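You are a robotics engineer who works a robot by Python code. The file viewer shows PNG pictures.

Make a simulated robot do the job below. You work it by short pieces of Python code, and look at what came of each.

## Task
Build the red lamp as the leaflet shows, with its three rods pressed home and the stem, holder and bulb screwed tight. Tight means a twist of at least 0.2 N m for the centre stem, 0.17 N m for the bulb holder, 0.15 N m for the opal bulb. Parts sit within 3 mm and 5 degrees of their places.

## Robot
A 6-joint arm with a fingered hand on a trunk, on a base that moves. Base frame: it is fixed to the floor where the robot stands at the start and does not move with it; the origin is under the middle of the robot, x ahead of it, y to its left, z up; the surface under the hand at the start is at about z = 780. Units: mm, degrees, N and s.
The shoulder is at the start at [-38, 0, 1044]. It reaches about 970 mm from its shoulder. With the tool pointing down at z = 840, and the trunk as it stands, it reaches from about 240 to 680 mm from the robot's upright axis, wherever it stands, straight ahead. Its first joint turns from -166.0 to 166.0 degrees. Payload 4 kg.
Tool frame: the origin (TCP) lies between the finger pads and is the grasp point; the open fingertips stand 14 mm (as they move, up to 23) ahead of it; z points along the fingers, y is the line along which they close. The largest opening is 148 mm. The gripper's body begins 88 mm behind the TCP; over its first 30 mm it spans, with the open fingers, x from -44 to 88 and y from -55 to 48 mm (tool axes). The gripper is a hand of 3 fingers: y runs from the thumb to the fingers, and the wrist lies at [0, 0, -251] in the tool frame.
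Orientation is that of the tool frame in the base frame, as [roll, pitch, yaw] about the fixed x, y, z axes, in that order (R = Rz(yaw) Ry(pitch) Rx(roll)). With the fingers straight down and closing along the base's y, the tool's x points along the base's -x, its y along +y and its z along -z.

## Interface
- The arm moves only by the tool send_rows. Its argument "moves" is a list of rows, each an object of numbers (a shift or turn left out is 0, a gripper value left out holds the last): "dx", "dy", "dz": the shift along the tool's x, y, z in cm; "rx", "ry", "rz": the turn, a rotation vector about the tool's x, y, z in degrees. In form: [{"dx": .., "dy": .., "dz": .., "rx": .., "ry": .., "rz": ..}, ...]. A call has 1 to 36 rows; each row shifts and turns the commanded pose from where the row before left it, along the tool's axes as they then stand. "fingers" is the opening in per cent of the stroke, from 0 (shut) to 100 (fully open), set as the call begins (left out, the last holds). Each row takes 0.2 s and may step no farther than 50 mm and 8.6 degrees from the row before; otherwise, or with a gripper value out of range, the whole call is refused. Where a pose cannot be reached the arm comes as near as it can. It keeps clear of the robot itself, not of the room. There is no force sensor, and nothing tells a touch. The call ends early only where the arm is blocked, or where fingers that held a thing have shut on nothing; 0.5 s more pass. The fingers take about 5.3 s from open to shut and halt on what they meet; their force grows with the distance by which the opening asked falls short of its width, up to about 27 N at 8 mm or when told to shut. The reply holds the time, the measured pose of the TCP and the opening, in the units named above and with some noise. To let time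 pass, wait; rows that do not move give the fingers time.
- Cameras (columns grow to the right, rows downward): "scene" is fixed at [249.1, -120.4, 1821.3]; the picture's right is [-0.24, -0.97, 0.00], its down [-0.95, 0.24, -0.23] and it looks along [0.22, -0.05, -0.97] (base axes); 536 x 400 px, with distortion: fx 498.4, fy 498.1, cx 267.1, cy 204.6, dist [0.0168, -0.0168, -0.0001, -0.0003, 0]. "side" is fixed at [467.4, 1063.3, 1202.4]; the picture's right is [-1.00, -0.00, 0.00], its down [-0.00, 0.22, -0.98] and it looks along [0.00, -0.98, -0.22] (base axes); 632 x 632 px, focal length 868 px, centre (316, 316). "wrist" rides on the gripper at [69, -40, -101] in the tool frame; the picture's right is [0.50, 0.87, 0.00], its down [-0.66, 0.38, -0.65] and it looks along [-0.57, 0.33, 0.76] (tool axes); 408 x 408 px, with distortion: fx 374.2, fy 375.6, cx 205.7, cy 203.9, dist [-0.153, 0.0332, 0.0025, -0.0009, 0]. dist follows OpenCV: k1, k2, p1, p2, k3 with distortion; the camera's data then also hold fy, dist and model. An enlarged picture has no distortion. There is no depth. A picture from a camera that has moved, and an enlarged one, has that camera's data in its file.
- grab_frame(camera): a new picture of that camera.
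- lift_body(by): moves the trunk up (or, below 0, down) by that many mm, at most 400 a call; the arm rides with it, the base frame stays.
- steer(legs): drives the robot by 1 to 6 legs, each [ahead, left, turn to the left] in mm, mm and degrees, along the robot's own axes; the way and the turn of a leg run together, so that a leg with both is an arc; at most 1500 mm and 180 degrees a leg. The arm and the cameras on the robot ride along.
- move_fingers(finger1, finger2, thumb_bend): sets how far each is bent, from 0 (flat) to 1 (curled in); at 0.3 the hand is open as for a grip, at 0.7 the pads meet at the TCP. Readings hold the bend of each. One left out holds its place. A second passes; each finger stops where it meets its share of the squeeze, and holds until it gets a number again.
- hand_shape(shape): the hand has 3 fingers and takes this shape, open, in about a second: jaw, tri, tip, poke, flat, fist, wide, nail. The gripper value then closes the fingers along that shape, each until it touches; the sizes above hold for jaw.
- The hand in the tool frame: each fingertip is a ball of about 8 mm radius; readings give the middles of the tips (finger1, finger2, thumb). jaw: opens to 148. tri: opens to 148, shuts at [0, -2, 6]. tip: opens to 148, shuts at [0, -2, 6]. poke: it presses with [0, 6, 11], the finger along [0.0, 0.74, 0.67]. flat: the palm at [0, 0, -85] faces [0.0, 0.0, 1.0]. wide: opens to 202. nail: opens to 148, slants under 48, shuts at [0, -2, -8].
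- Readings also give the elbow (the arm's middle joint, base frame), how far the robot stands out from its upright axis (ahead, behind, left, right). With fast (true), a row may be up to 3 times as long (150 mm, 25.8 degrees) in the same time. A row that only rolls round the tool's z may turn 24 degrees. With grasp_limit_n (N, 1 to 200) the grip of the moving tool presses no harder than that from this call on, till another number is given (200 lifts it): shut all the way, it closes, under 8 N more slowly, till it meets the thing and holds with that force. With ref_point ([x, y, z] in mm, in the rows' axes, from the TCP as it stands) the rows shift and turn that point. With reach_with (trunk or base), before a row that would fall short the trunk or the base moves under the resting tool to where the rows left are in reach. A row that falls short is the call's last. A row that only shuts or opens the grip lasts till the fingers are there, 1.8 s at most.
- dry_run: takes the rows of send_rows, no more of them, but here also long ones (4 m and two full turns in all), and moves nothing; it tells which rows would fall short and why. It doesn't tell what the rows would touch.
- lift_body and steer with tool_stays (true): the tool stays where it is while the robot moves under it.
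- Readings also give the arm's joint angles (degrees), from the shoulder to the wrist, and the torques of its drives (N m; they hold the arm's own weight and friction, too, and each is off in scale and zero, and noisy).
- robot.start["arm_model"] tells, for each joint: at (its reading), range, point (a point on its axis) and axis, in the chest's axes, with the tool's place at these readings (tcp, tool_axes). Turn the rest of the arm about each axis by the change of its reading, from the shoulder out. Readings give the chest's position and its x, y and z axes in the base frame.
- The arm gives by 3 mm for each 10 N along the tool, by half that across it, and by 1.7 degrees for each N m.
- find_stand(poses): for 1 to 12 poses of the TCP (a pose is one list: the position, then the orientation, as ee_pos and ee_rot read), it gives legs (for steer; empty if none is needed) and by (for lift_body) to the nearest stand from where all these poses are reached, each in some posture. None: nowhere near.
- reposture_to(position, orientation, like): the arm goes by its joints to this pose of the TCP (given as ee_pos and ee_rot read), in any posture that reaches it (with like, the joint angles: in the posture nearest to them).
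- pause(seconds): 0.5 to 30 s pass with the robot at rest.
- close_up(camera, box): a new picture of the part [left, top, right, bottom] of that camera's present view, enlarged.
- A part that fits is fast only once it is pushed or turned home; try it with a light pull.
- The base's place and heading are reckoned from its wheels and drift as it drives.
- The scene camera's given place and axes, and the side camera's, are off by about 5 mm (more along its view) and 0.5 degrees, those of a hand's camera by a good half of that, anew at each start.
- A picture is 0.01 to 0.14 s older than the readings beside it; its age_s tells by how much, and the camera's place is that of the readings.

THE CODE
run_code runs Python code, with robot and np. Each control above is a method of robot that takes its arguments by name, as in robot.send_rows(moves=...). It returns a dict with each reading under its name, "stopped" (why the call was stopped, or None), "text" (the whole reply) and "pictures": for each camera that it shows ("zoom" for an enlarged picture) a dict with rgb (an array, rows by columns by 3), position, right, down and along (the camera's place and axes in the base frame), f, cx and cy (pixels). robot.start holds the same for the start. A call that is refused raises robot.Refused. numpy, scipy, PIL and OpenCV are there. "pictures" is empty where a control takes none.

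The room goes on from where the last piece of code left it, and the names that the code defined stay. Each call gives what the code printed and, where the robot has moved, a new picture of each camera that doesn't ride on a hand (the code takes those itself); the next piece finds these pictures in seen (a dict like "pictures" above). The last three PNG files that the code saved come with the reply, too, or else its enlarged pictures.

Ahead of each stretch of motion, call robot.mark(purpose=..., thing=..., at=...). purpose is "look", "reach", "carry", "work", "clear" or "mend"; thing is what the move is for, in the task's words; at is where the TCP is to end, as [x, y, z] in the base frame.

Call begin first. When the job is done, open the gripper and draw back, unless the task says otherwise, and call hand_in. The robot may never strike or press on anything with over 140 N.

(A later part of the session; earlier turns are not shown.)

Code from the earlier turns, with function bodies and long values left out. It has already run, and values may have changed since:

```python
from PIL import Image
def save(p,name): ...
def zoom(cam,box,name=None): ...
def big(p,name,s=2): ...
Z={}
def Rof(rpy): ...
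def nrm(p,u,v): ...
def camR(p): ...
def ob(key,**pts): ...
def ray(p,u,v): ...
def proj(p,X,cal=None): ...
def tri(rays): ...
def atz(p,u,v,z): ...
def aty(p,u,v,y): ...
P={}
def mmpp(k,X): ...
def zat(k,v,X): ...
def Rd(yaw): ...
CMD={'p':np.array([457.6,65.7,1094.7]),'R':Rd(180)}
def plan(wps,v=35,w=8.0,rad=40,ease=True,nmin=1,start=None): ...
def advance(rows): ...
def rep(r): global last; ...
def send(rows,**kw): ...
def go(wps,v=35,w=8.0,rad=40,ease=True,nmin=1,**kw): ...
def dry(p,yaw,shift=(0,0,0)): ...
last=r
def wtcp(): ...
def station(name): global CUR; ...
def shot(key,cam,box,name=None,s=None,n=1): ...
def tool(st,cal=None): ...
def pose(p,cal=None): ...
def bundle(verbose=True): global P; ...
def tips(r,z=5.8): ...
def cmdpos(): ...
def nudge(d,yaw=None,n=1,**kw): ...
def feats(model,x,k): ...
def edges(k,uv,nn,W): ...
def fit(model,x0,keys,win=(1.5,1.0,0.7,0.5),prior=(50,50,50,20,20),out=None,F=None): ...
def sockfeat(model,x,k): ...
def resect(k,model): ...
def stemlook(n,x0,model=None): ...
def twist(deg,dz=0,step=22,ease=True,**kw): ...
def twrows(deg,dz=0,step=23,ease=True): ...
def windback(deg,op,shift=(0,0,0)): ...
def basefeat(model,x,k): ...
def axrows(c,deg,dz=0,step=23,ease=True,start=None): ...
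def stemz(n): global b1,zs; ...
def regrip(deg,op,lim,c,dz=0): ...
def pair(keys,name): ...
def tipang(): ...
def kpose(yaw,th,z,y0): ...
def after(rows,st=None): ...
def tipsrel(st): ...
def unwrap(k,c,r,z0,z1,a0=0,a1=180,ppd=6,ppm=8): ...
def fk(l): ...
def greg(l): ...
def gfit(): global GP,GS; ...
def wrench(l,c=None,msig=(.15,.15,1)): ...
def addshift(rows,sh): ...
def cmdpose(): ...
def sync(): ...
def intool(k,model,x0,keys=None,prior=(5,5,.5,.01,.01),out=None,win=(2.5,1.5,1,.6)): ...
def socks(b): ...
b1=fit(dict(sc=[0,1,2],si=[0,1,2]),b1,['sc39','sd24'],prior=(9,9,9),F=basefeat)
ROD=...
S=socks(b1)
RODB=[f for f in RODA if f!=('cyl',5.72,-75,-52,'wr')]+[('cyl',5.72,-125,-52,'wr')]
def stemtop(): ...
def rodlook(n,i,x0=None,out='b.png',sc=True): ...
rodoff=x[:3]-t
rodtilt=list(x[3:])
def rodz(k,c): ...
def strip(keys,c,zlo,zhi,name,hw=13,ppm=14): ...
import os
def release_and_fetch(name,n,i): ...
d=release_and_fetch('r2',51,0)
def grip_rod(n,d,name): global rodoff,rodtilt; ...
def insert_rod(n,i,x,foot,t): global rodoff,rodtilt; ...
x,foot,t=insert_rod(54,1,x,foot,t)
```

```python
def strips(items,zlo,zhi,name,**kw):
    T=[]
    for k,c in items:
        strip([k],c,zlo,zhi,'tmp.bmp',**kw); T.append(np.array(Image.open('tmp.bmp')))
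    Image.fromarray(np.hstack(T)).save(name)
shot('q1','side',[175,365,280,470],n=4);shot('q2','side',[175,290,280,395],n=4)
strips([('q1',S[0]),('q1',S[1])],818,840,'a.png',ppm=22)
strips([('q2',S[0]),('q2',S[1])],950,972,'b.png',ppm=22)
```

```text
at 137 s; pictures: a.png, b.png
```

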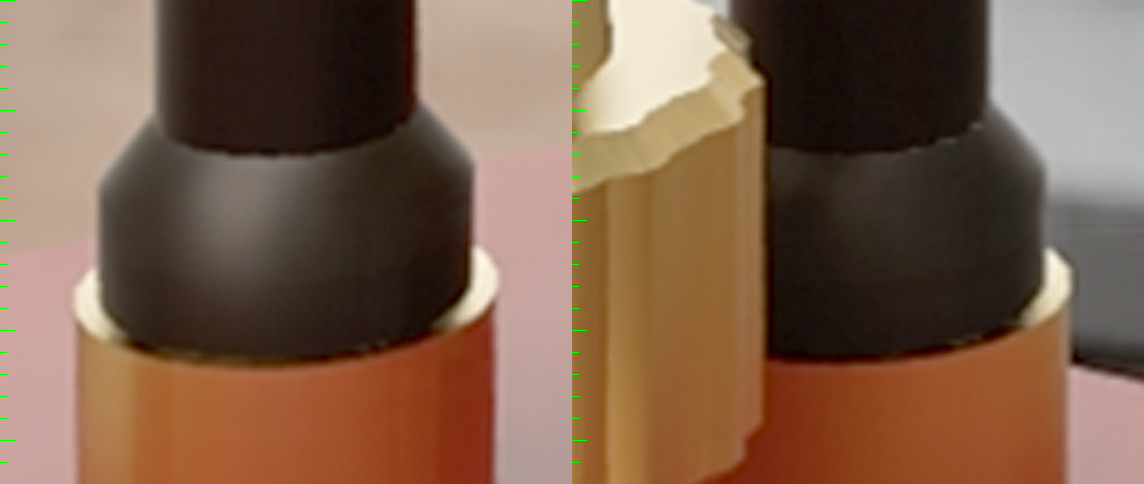

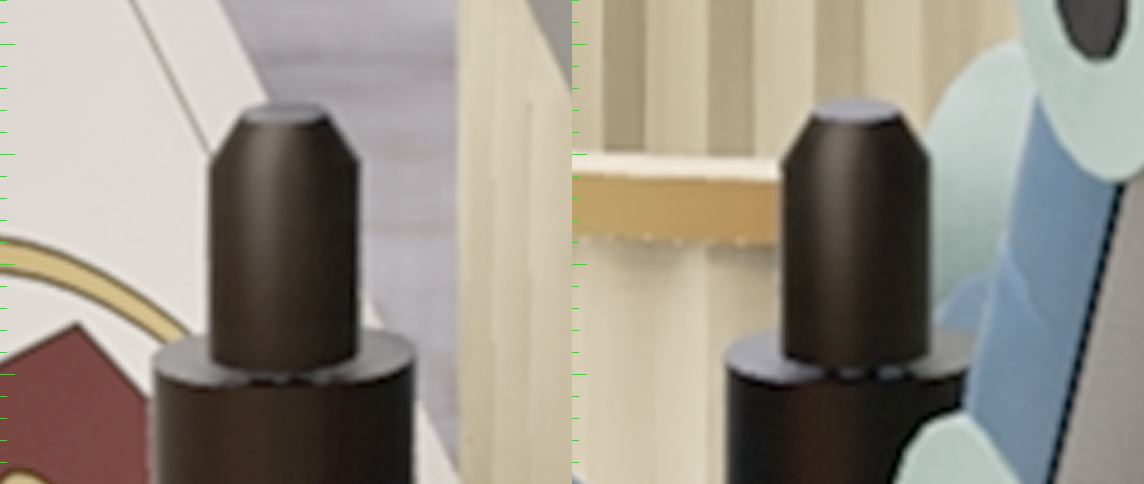

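```python
sync(); go([(CMD['p']+[0,0.3,9.6],None)],v=3,ease=False)
x,foot,t=rodlook(56,1,x0=x); print(tipang()); os.remove('a.png')
strips([('sd56',S[0]),('sd55',S[1]),('sd56',S[1])],818,840,'b.png',ppm=16)
```

```text
sync [-0.1  -0.24  0.12]
t 137.8 stop None pos [560.9  35.8 944.1] err [ 0.93 -0.21 -2.  ] rot [180.0, 0.1, 150.0] cmdyaw 150.0 open 7.4
   q [-4.5, 10.3, 0.0, 107.9, -1.1, 51.4, -54.7] tq [-0.02, -17.07, 0.14, -9.06, -0.23, 0.11, 0.05] 
   tips [[9.3, 5.0, 6.3], [-9.2, 6.1, 4.8], [-0.1, -10.9, 5.0]]
station s56 [560.78  35.87 944.4 ] -cmd [ 0.82 -0.15 -1.7 ] [179.94   0.06 150.04]
fit [ 0.49 -0.38  0.11] [('w56', 36, 0.25)]
tcp [560.29  36.25 944.29] cmd [559.97  36.01 946.1 ]
fit [560.7   35.89 966.8    0.06  -0.09] [('sd56', 41, 0.18), ('sdb56', 61, 0.24), ('w56', 64, 0.07), ('sc56', 27, 0.26)]
top-tcp [ 0.4  -0.36 22.51] foot-socket [ 0.02  0.2  -9.99] F [-0.3  -0.86  6.68 -0.01  0.    0.04]
[-1.74 -3.55 -0.53]
at 138 s; pictures: scene, side, b.png
```

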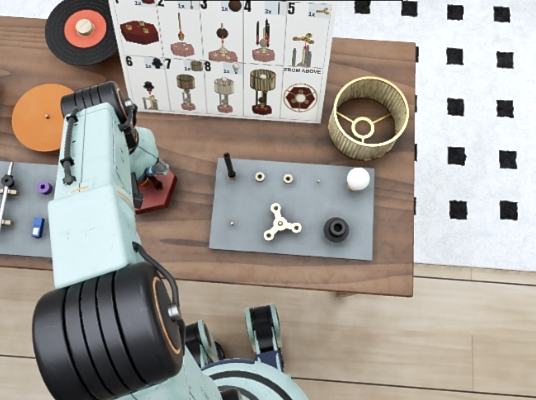

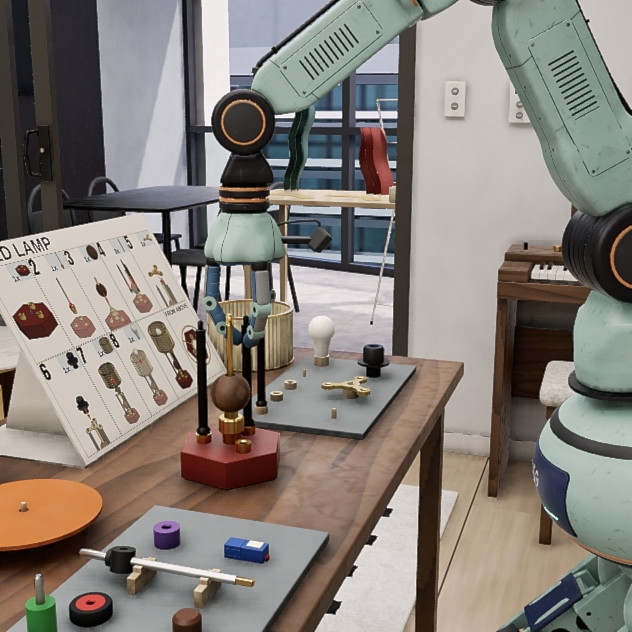

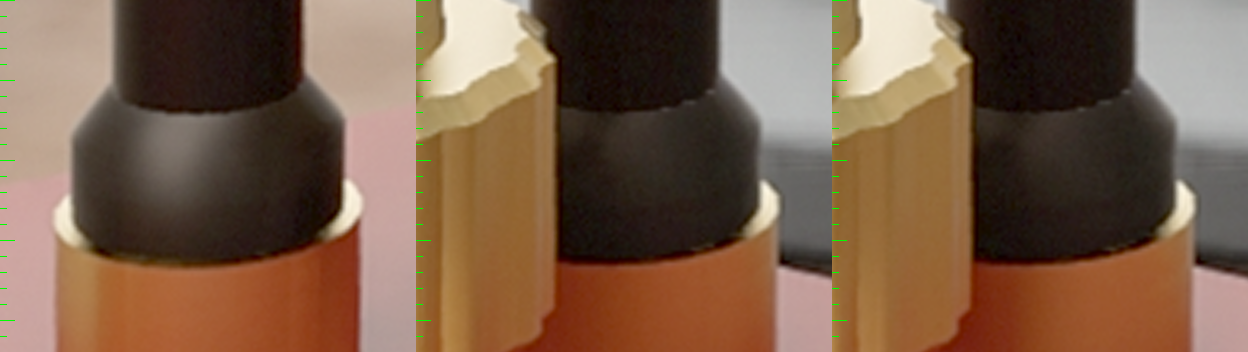

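```python
d=release_and_fetch('r1',57,1)
```

```text
t 139.6 stop None pos [560.2  36.9 942.3] err [ 0.23  0.89 -2.3 ] rot [180.0, 0.1, 150.0] cmdyaw 150.0 open 34.8
   q [-4.6, 10.4, 0.0, 107.8, -1.1, 51.3, -54.5] tq [0.16, -14.0, -0.01, -6.67, -0.07, -0.18, 0.05] 
   tips [[21.5, 12.0, 5.0], [-21.5, 11.4, 5.7], [-0.3, -25.6, 5.7]]
sync [ 0.31  0.47 -0.4 ]
t 142.7 stop None pos [ 555.2 -114.4  919.1] err [1.05 2.17 1.1 ] rot [180.0, 0.1, 150.0] cmdyaw 150.0 open 34.8
   q [15.4, 13.8, 0.0, 107.8, 3.7, 48.2, -77.4] tq [1.98, -14.83, 0.3, -7.27, -0.02, -0.02, -0.07] 
   tips [[21.5, 12.0, 5.0], [-21.5, 11.4, 5.7], [-0.3, -25.6, 5.7]]
station s57 [ 554.95 -113.78  918.46] -cmd [0.8  2.79 0.46] [179.93   0.1  150.03]
fit [ 554.24 -115.48  939.96    0.17   -0.03] [('sd57', 101, 0.14), ('w57', 64, 0.05)]
top-tcp [-0.71 -1.7  21.5 ]
at 143 s; pictures: scene, side, a.png, b.png
```

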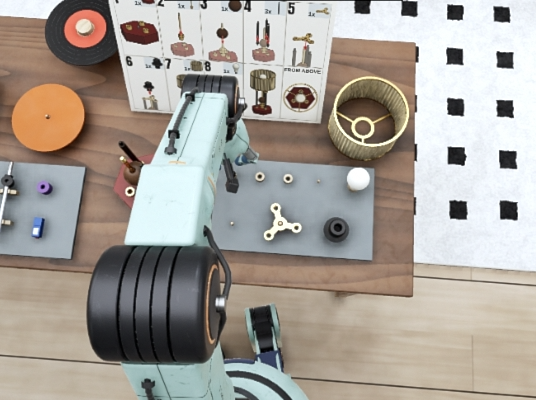

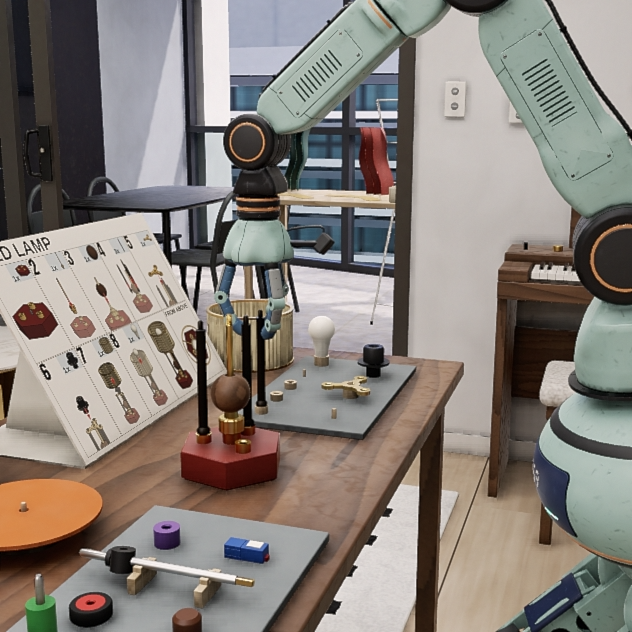

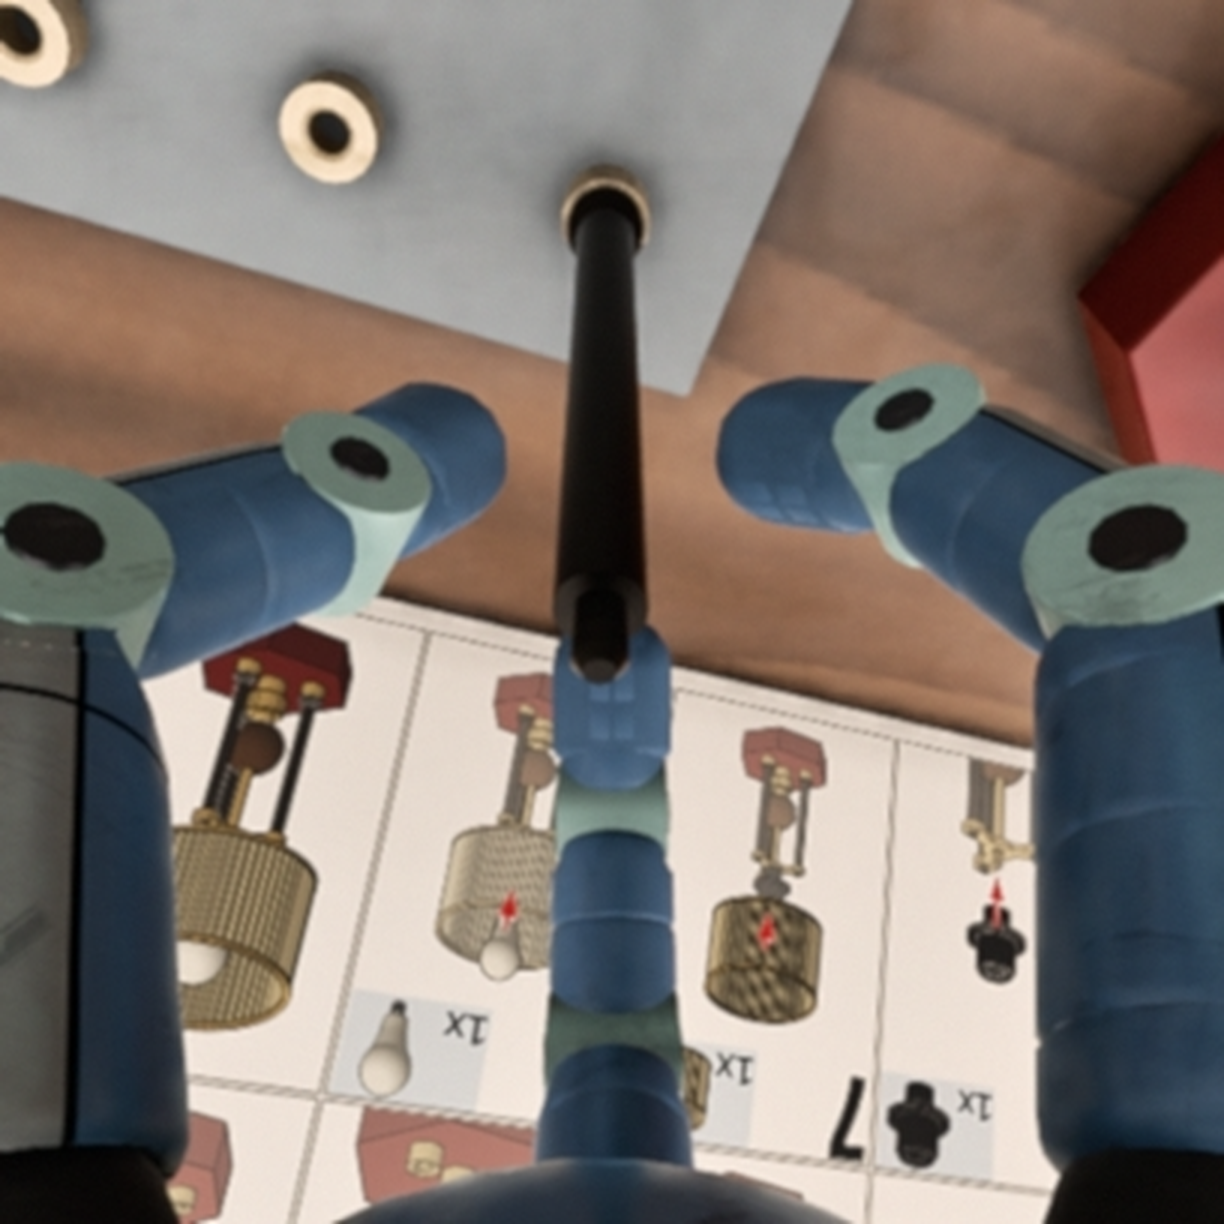

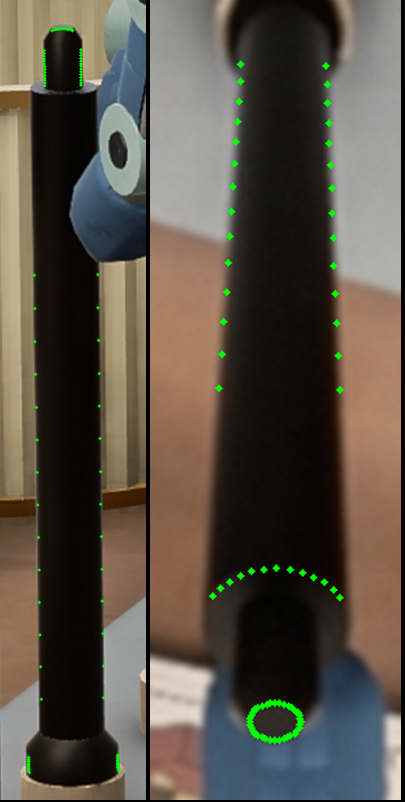

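```python
RODB=[f for f in RODB if f[:3]!=('circ',8.5,-140)]+[('circ',8.5,-140.2,-70,70,'si')]
if grip_rod(58,d,'r1'):
    sync(); c=CMD['p']; s=S[2]
    robot.mark(purpose='carry',thing='rod',at=[float(s[0]),float(s[1]),946])
    r=go([([c[0],c[1],975],None),([503,20,985],None),([522,98,978],None),([s[0]-1.0,s[1]+1,s[2]+157-rodoff[2]],None)],v=30,rad=25)
    def arcs(model,x,k):
        A=[];B=[]
        for c,r,a0,a1 in model:
            for t in np.radians(np.arange(a0,a1,6)):
                A.append(c+x[:3]+r*np.array([np.cos(t),np.sin(t),0]));B.append(c+x[:3]+r*np.array([np.cos(t+.01),np.sin(t+.01),0]))
        return np.array(A),np.array(B)
    WS=[1]
    x,foot,t=rodlook(59,2,sc=False); big(Z['w59'],'c.png',3)
```

```text
t 144.9 stop None pos [ 553.9 -116.9  919.5] err [0.8  0.63 1.5 ] rot [179.9, 0.1, 150.0] cmdyaw 150.0 open 10.4
   q [15.8, 13.7, 0.0, 107.9, 3.8, 48.3, -77.8] tq [1.41, -14.8, -0.19, -6.68, 0.01, -0.02, 0.02] 
   tips [[9.1, 4.7, 4.1], [-9.0, 4.9, 5.3], [-0.1, -11.9, 5.4]]
[-2.68  1.43 -0.48]
station s58 [ 554.99 -117.01  919.9 ] -cmd [1.89 0.51 1.9 ] [179.9    0.1  150.02]
fit [ 553.68 -117.24  941.69   -0.04    0.12] [('sd58', 101, 0.15), ('w58', 41, 0.14)]
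[-1.31 -0.22 21.79]
sync [ 0.01 -0.01  0.33]
t 147.9 stop None pos [561.7  95.  962.3] err [ 1.72 -0.8   0.29] rot [180.0, 0.0, 150.0] cmdyaw 150.0 open 10.3
   q [-12.3, 10.3, 0.0, 104.7, -2.7, 54.9, -46.1] tq [0.31, -15.02, -0.54, -7.0, -0.08, -0.04, 0.08] 
   tips [[9.1, 4.7, 4.1], [-9.0, 4.9, 5.3], [-0.1, -11.9, 5.4]]
station s59 [561.31  94.72 962.64] -cmd [ 1.33 -1.09  0.63] [179.97   0.02 150.02]
fit [-0.14 -0.01  0.  ] [('w59', 13, 0.22)]
tcp [561.46  94.73 962.63] cmd [559.98  95.8  962.01]
fit [559.9   94.33 985.56   0.3    0.21] [('sd59', 58, 0.06), ('sdb59', 62, 0.06), ('w59', 45, 0.15)]
top-tcp [-1.56 -0.39 22.92] foot-socket [-1.87 -1.02  8.76] F [ 0.09 -0.63  0.9   0.   -0.   -0.04]
at 148 s; pictures: scene, side, a.png, b.png, c.png
```

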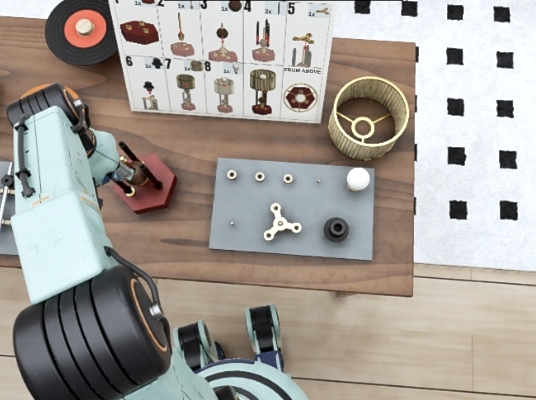

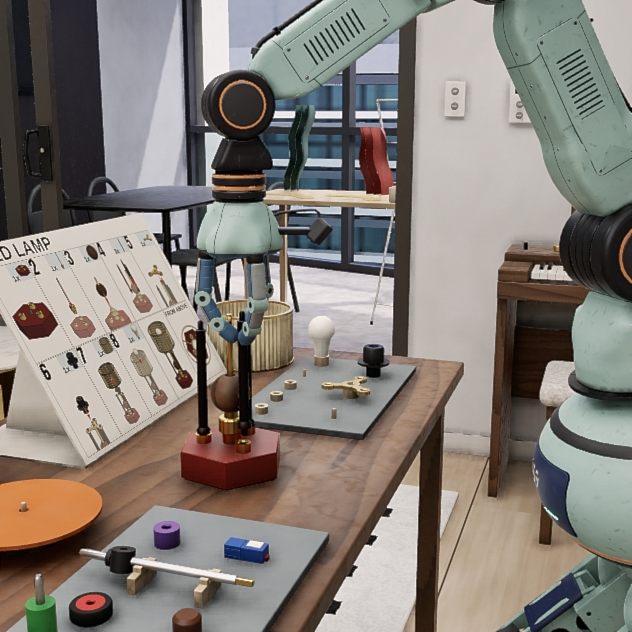

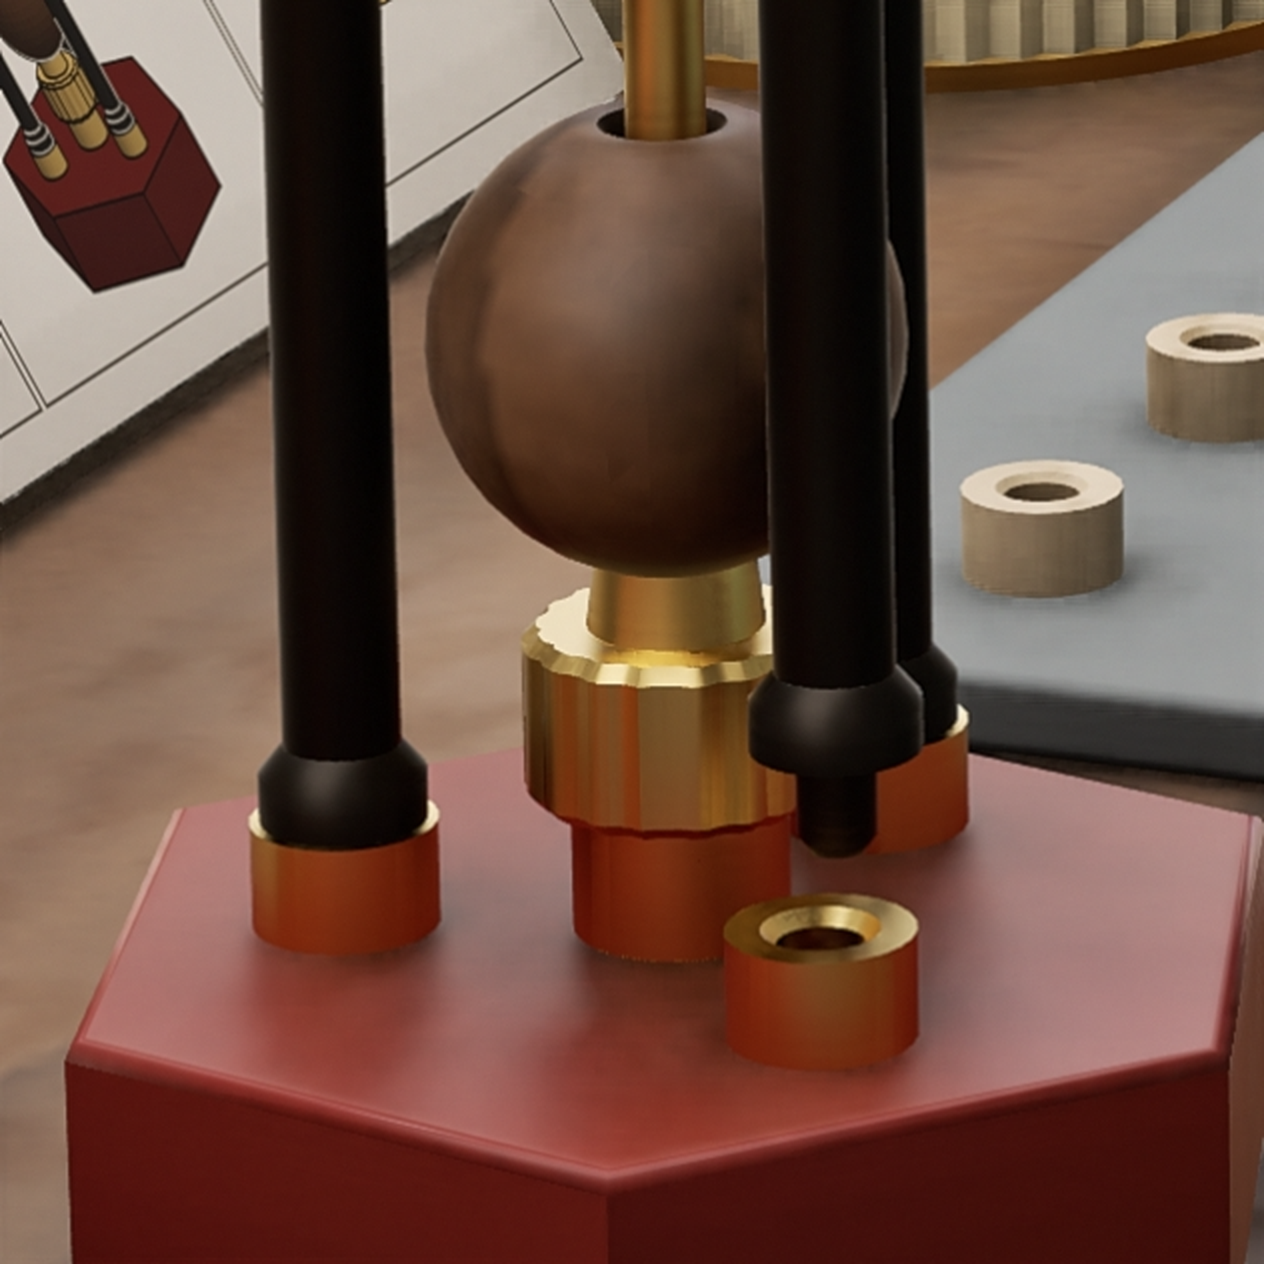

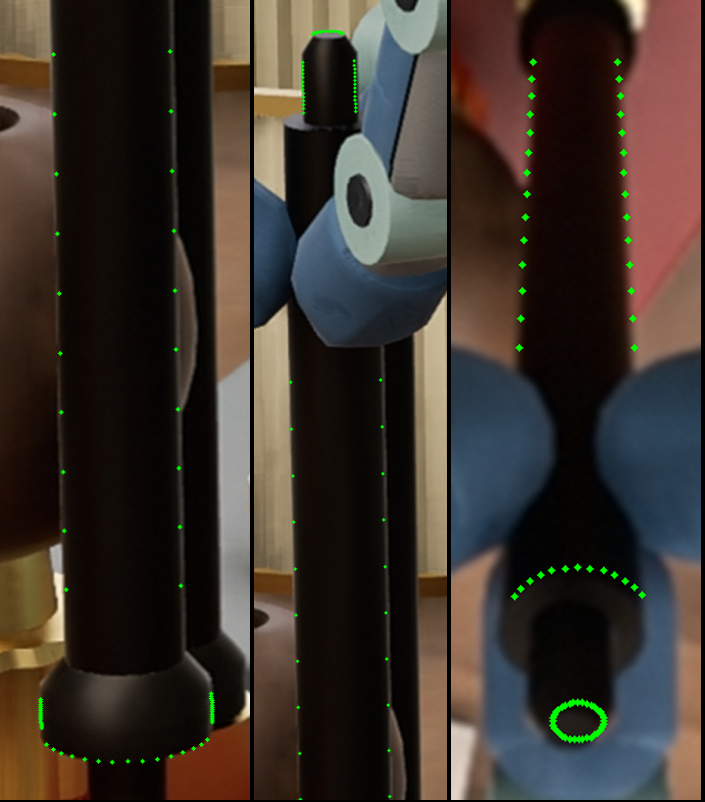

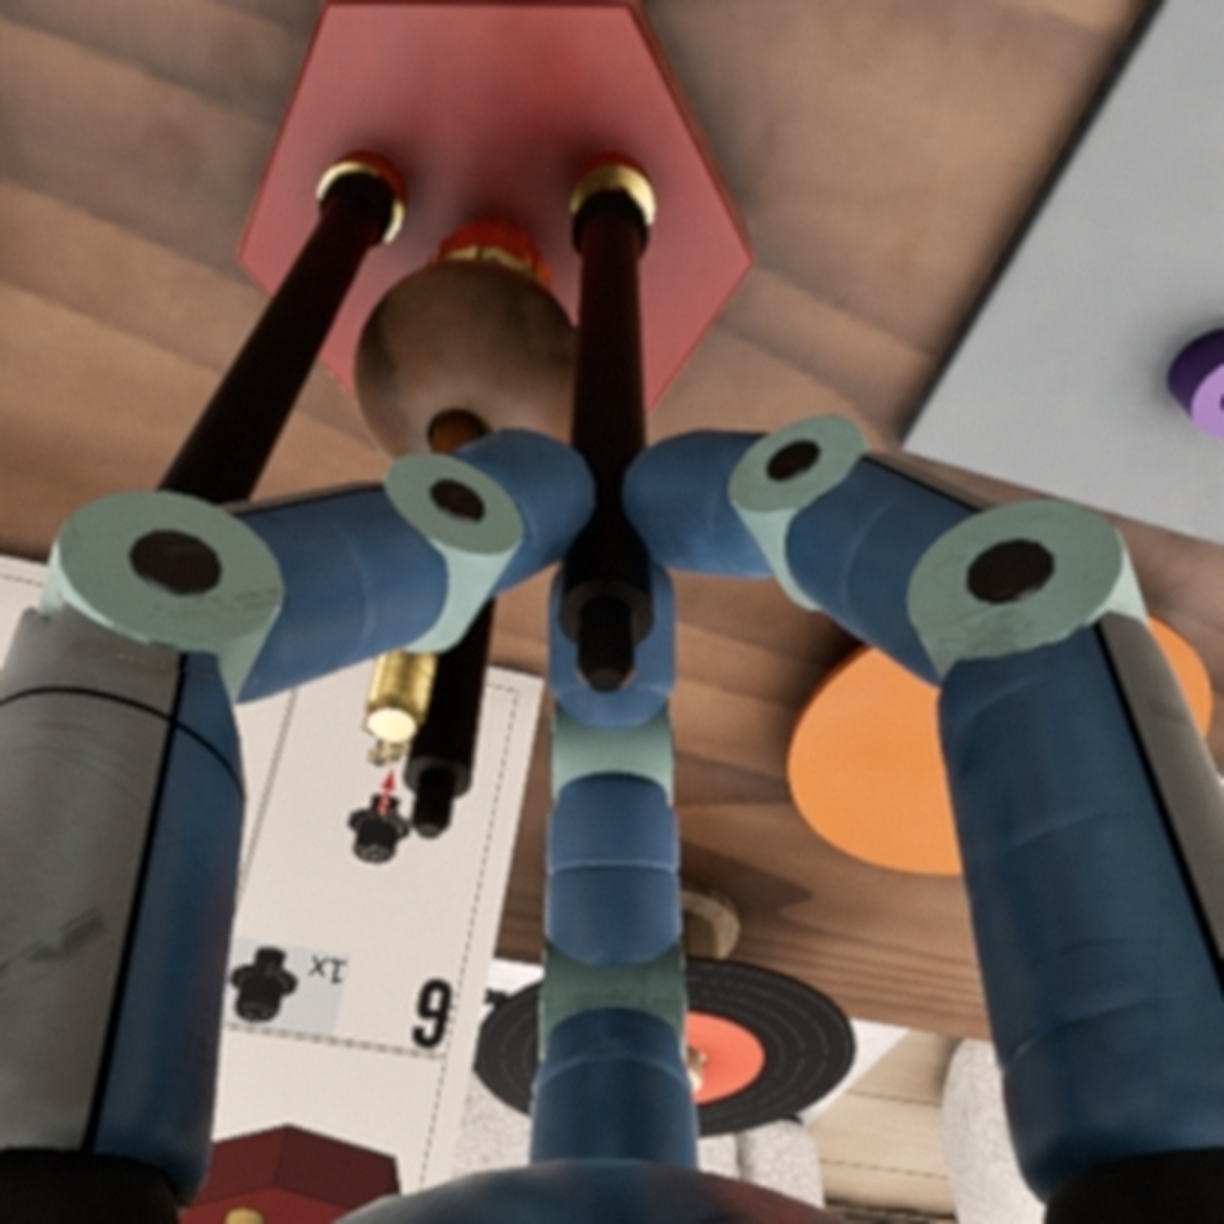

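```python
import inspect
src=inspect.getsource(insert_rod).replace('x[2]>966.8','x[2]>967.3')
exec(src)
x,foot,t=insert_rod(60,2,x,foot,t)
print(last['text'])
```

```text
sync [ 0.07  0.06 -0.08]
t 149.2 stop None pos [562.3  96.4 946.2] err [-0.04 -0.14 -0.67] rot [180.0, 0.1, 150.0] cmdyaw 150.0 open 10.2
   q [-12.5, 11.8, 0.0, 105.4, -2.9, 52.6, -45.7] tq [-0.87, -15.05, -0.2, -7.35, -0.09, -0.08, 0.12] 
   tips [[9.1, 4.7, 4.1], [-9.3, 3.4, 4.3], [-0.1, -11.9, 5.4]]
station s60 [563.18  96.97 946.38] -cmd [ 0.84  0.42 -0.49] [179.93   0.12 150.07]
fit [0.73 0.2  0.05] [('w60', 25, 0.17)]
tcp [562.45  96.76 946.33] cmd [562.34  96.54 946.87]
fit [562.21  95.76 968.84   0.51   0.29] [('sd60', 62, 0.11), ('sdb60', 59, 0.1), ('w60', 64, 0.06), ('sc60', 26, 0.48)]
top-tcp [-0.23 -1.   22.5 ] foot-socket [-0.11  0.2  -7.95] F [ 0.3  -0.1   0.8  -0.02 -0.   -0.01]
t 150.2 stop None pos [561.8  96.3 943.5] err [0.32 0.43 6.83] rot [179.8, 0.3, 150.1] cmdyaw 150.0 open 10.7
   q [-12.3, 12.0, 0.0, 105.9, -2.9, 51.7, -45.8] tq [0.4, -8.16, 0.02, -2.84, 0.09, -0.32, -0.04] 
   tips [[9.1, 4.7, 4.1], [-9.3, 3.4, 4.3], [-0.1, -11.9, 5.4]]
station s61 [562.29  95.56 943.26] -cmd [ 0.81 -0.32  6.59] [179.78   0.29 150.07]
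fit [ 0.41 -0.27  0.04] [('w61', 24, 0.18)]
tcp [561.88  95.83 943.21] cmd [561.48  95.87 936.67]
fit [561.35  94.61 966.8    0.17  -0.06] [('sd61', 69, 0.13), ('sdb61', 57, 0.1), ('w61', 66, 0.11), ('sc61', 25, 0.43)]
top-tcp [-0.53 -1.22 23.59] foot-socket [ -0.07  -0.03 -10.  ] F [  1.08   0.53 -14.6    0.01  -0.     0.05]
[-2.68  9.92 -0.48]
sync [-0.13 -0.06 -0.47]
t 151.3 stop None pos [561.4  94.8 944. ] err [ 0.05 -1.01 -0.37] rot [-180.0, 0.1, 150.0] cmdyaw 150.0 open 10.3
   q [-12.3, 11.8, 0.0, 105.8, -2.9, 52.1, -45.9] tq [-0.38, -14.39, 0.18, -6.63, 0.04, 0.0, -0.01] 
   tips [[9.1, 4.7, 4.1], [-9.3, 3.4, 4.3], [-0.1, -11.9, 5.4]]
station s62 [561.73  94.83 944.09] -cmd [ 0.39 -0.98 -0.28] [179.99   0.12 150.  ]
fit [-0.19 -1.05  0.04] [('w62', 27, 0.27)]
tcp [561.93  95.89 944.05] cmd [561.35  95.81 944.37]
fit [561.39  94.74 966.92   0.18   0.  ] [('sd62', 69, 0.13), ('sdb62', 57, 0.06), ('w62', 66, 0.09), ('sc62', 26, 0.41)]
top-tcp [-0.53 -1.14 22.87] foot-socket [-0.08 -0.06 -9.87] F [-0.19  0.29 -0.61 -0.   -0.    0.06]
[-2.68  9.92 -0.48]
time: 151.3
ee_pos: [561.4, 94.8, 944.0]
ee_rot: [-180.0, 0.1, 150.0]
opening: 10.3
shape: jaw
bend: [0.69, 0.7, 0.67]
fingertips: [[9.1, 4.7, 4.1], [-9.3, 3.4, 4.3], [-0.1, -11.9, 5.4]]
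joint angles: [-12.3, 11.8, 0.0, 105.8, -2.9, 52.1, -45.9]
joint torques: [-0.38, -14.39, 0.18, -6.63, 0.04, 0.0, -0.01]
elbow: [274.2, 21.6, 1379.2]
joints allow a turn about the tool's z of: [210.0, -120.0]
trunk travel left (down, up): [-195.0, 122.0]
robot x, y, heading: [137.3, -2.7, -0.1]
stands out: [480.0, 310.0, 360.0, 260.0]
chest position: [68.9, 0.4, 1049.7]
chest axes: [[0.9836, 0.0047, -0.1806], [-0.0047, 1.0, 0.0], [0.1806, 0.0008, 0.9836]]
at 151 s; pictures: scene, side, a.png, b.png
```

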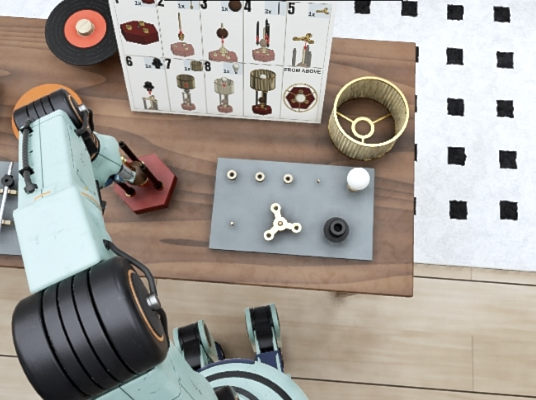

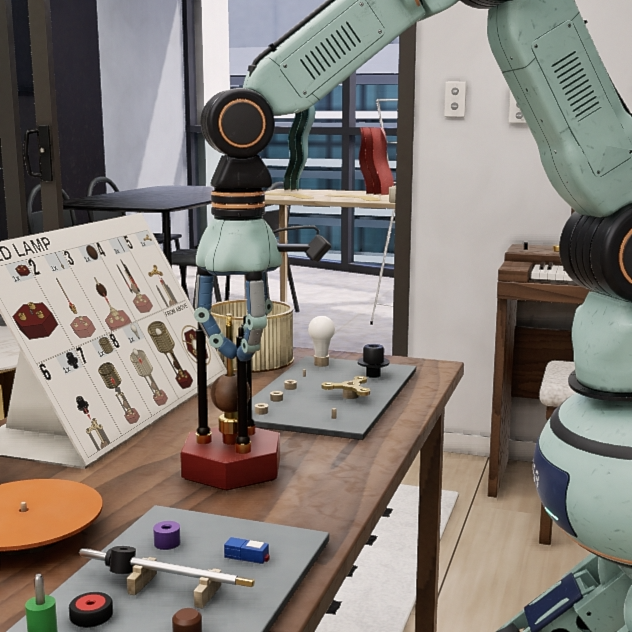

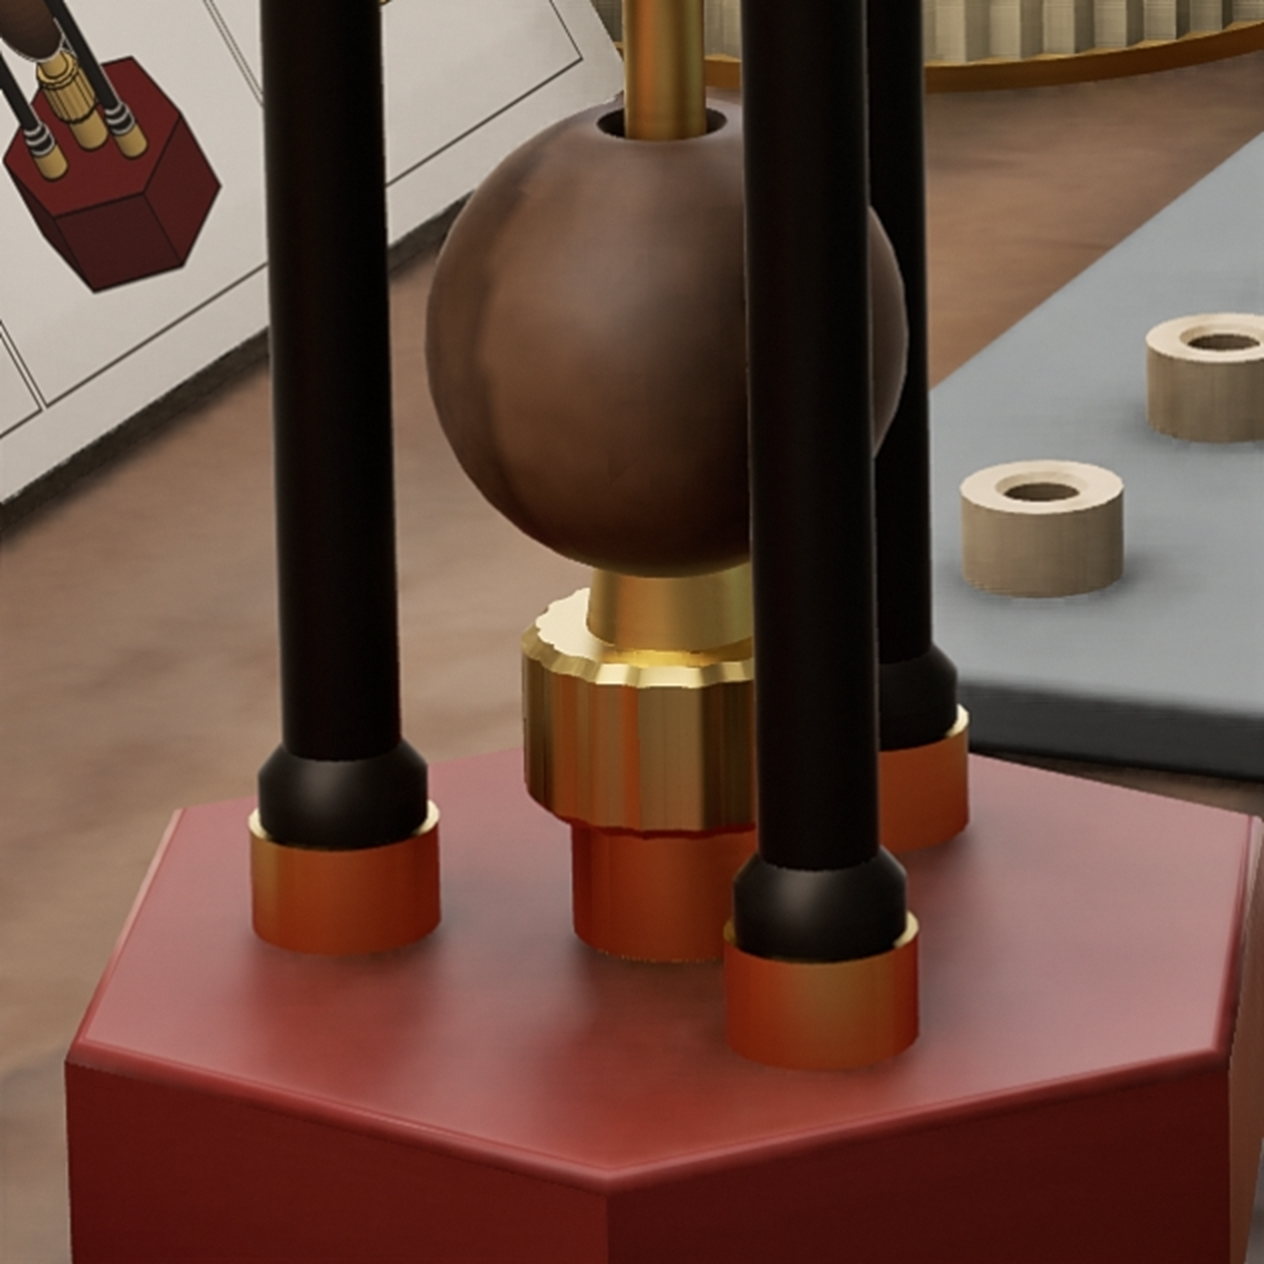

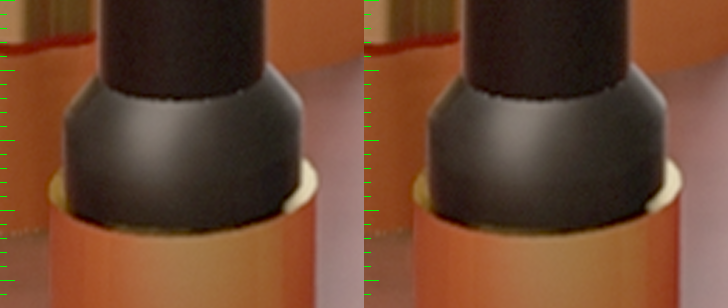

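```python
nudge([0,0,2.8])
s=socks(b1)[2]
x,foot,t=rodlook(63,2,x0=[s[0],s[1],966.5,0,0])
strips([('sd61',S[2]),('sd63',S[2]),('sd63',S[0])],818,840,'b.png')
print({k:v for k,v in P.items()})
```

```text
t 151.7 stop None pos [561.4  94.8 944.5] err [ 0.05 -1.01 -2.67] rot [-180.0, 0.1, 150.0] cmdyaw 150.0 open 10.1
   q [-12.3, 11.8, 0.0, 105.8, -2.9, 52.3, -45.9] tq [-0.39, -18.54, -0.38, -9.39, 0.03, -0.04, -0.01] 
   tips [[9.1, 4.7, 4.1], [-8.8, 4.8, 4.8], [-0.1, -11.9, 5.4]]
station s63 [562.47  95.48 944.58] -cmd [ 1.12 -0.33 -2.59] [179.95   0.09 150.05]
fit [ 0.99 -0.29  0.05] [('w63', 23, 0.23)]
tcp [561.48  95.77 944.53] cmd [561.35  95.81 947.17]
fit [561.07  94.65 966.85   0.03  -0.07] [('sd63', 69, 0.14), ('sdb63', 57, 0.16), ('w63', 65, 0.06), ('sc63', 27, 0.37)]
top-tcp [-0.41 -1.12 22.32] foot-socket [ 0.01  0.02 -9.94] F [ 0.03  0.23  8.22 -0.    0.    0.06]
{'ball': array([450.96, -93.3 , 812.28]), 'ballh': array([451.  , -93.3 , 834.63]), 'bulb': array([ 468.7 , -362.1 ,  852.62]), 'hold': array([ 384.44, -297.54,  840.78]), 'pA': array([ 458.84, -188.94,  810.32]), 'pB': array([ 408.77, -220.07,  810.35]), 'pC': array([ 406.79, -160.97,  810.32]), 'pM': array([ 424.78, -189.9 ,  810.34]), 'r1': array([ 554.05, -116.17,  940.31]), 'r2': array([ 535.55, -173.36,  940.26]), 'r3': array([ 517.01, -230.41,  940.37]), 'sA': array([611.9 ,  64.97, 826.8 ]), 'sB': array([560.83,  35.46, 826.83]), 'sC': array([560.87,  94.43, 826.82]), 'stem': array([ 496.77, -292.11,  948.99]), 'stud': array([577.9 ,  64.95, 827.86]), 'knurl': array([ 496.63, -292.22,  821.23]), 'ring': array([ 595.03, -421.68,  781.5 ]), 'tA': array([611.74,  64.8 , 826.81]), 'tB': array([560.55,  35.84, 826.86]), 'tC': array([560.95,  94.66, 826.84])}
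at 152 s; pictures: scene, side, a.png, b.png
```

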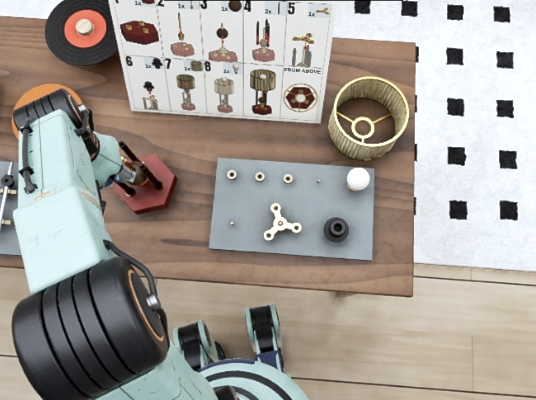

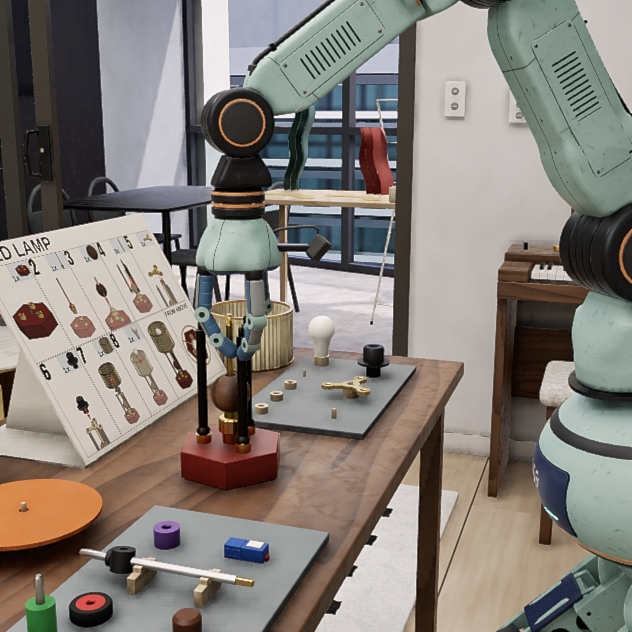

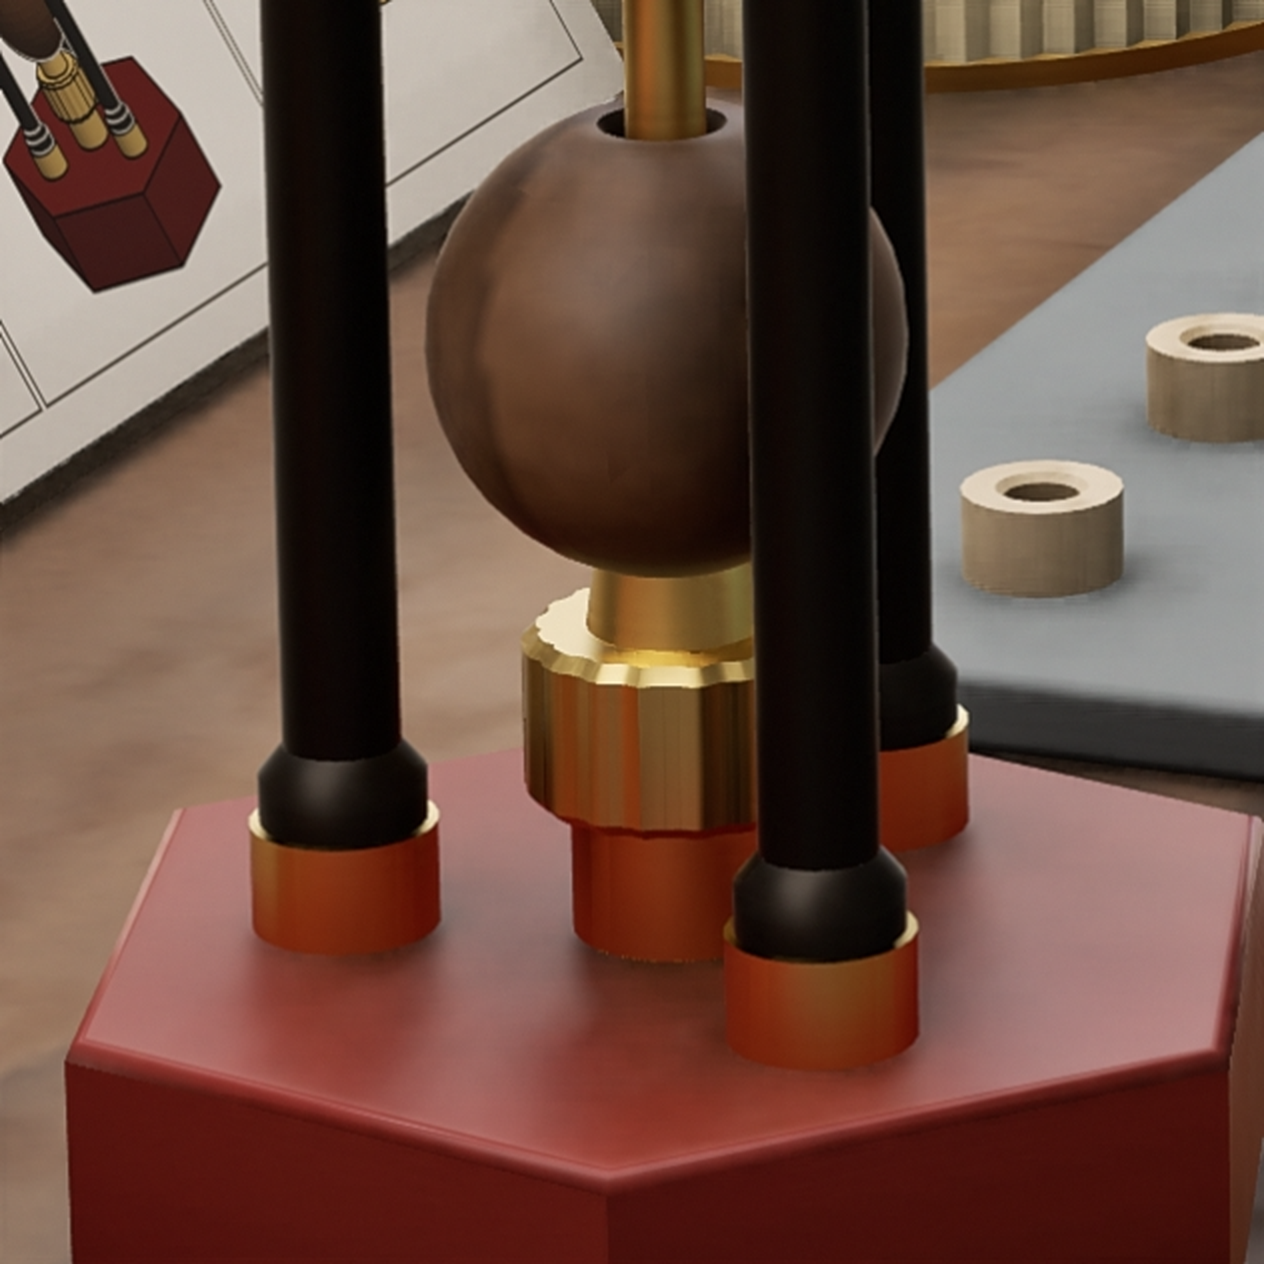

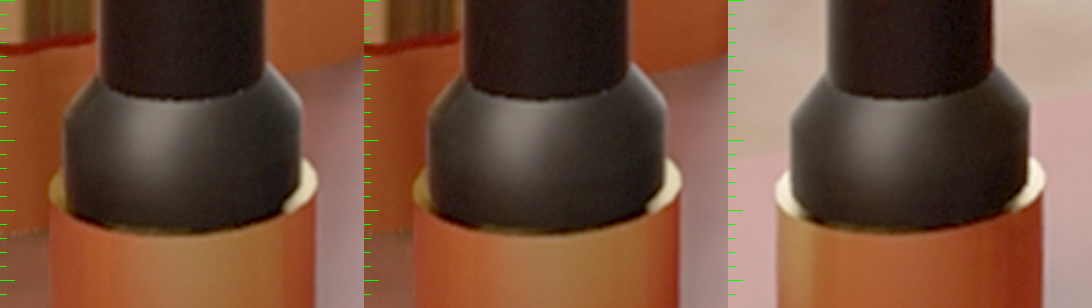

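```python
shot('sdP','side',[300,340,400,430],'a.png',n=3); shot('scP','scene',[240,185,330,255],'b.png',n=3); shot('scL','scene',[250,0,340,125],'c.png')
for k in ['pM','pA','pB','pC']: print(k,proj('sdP',P[k]),proj('scP',P[k]))
```

```text
pM [640.75 616.8 ] [481.06 435.11]
pA [354.6  618.11] [430.71 259.16]
pB [764.56 543.09] [663.3  480.11]
pC [803.09 692.06] [350.57 567.41]
at 152 s; pictures: a.png, b.png, c.png
```

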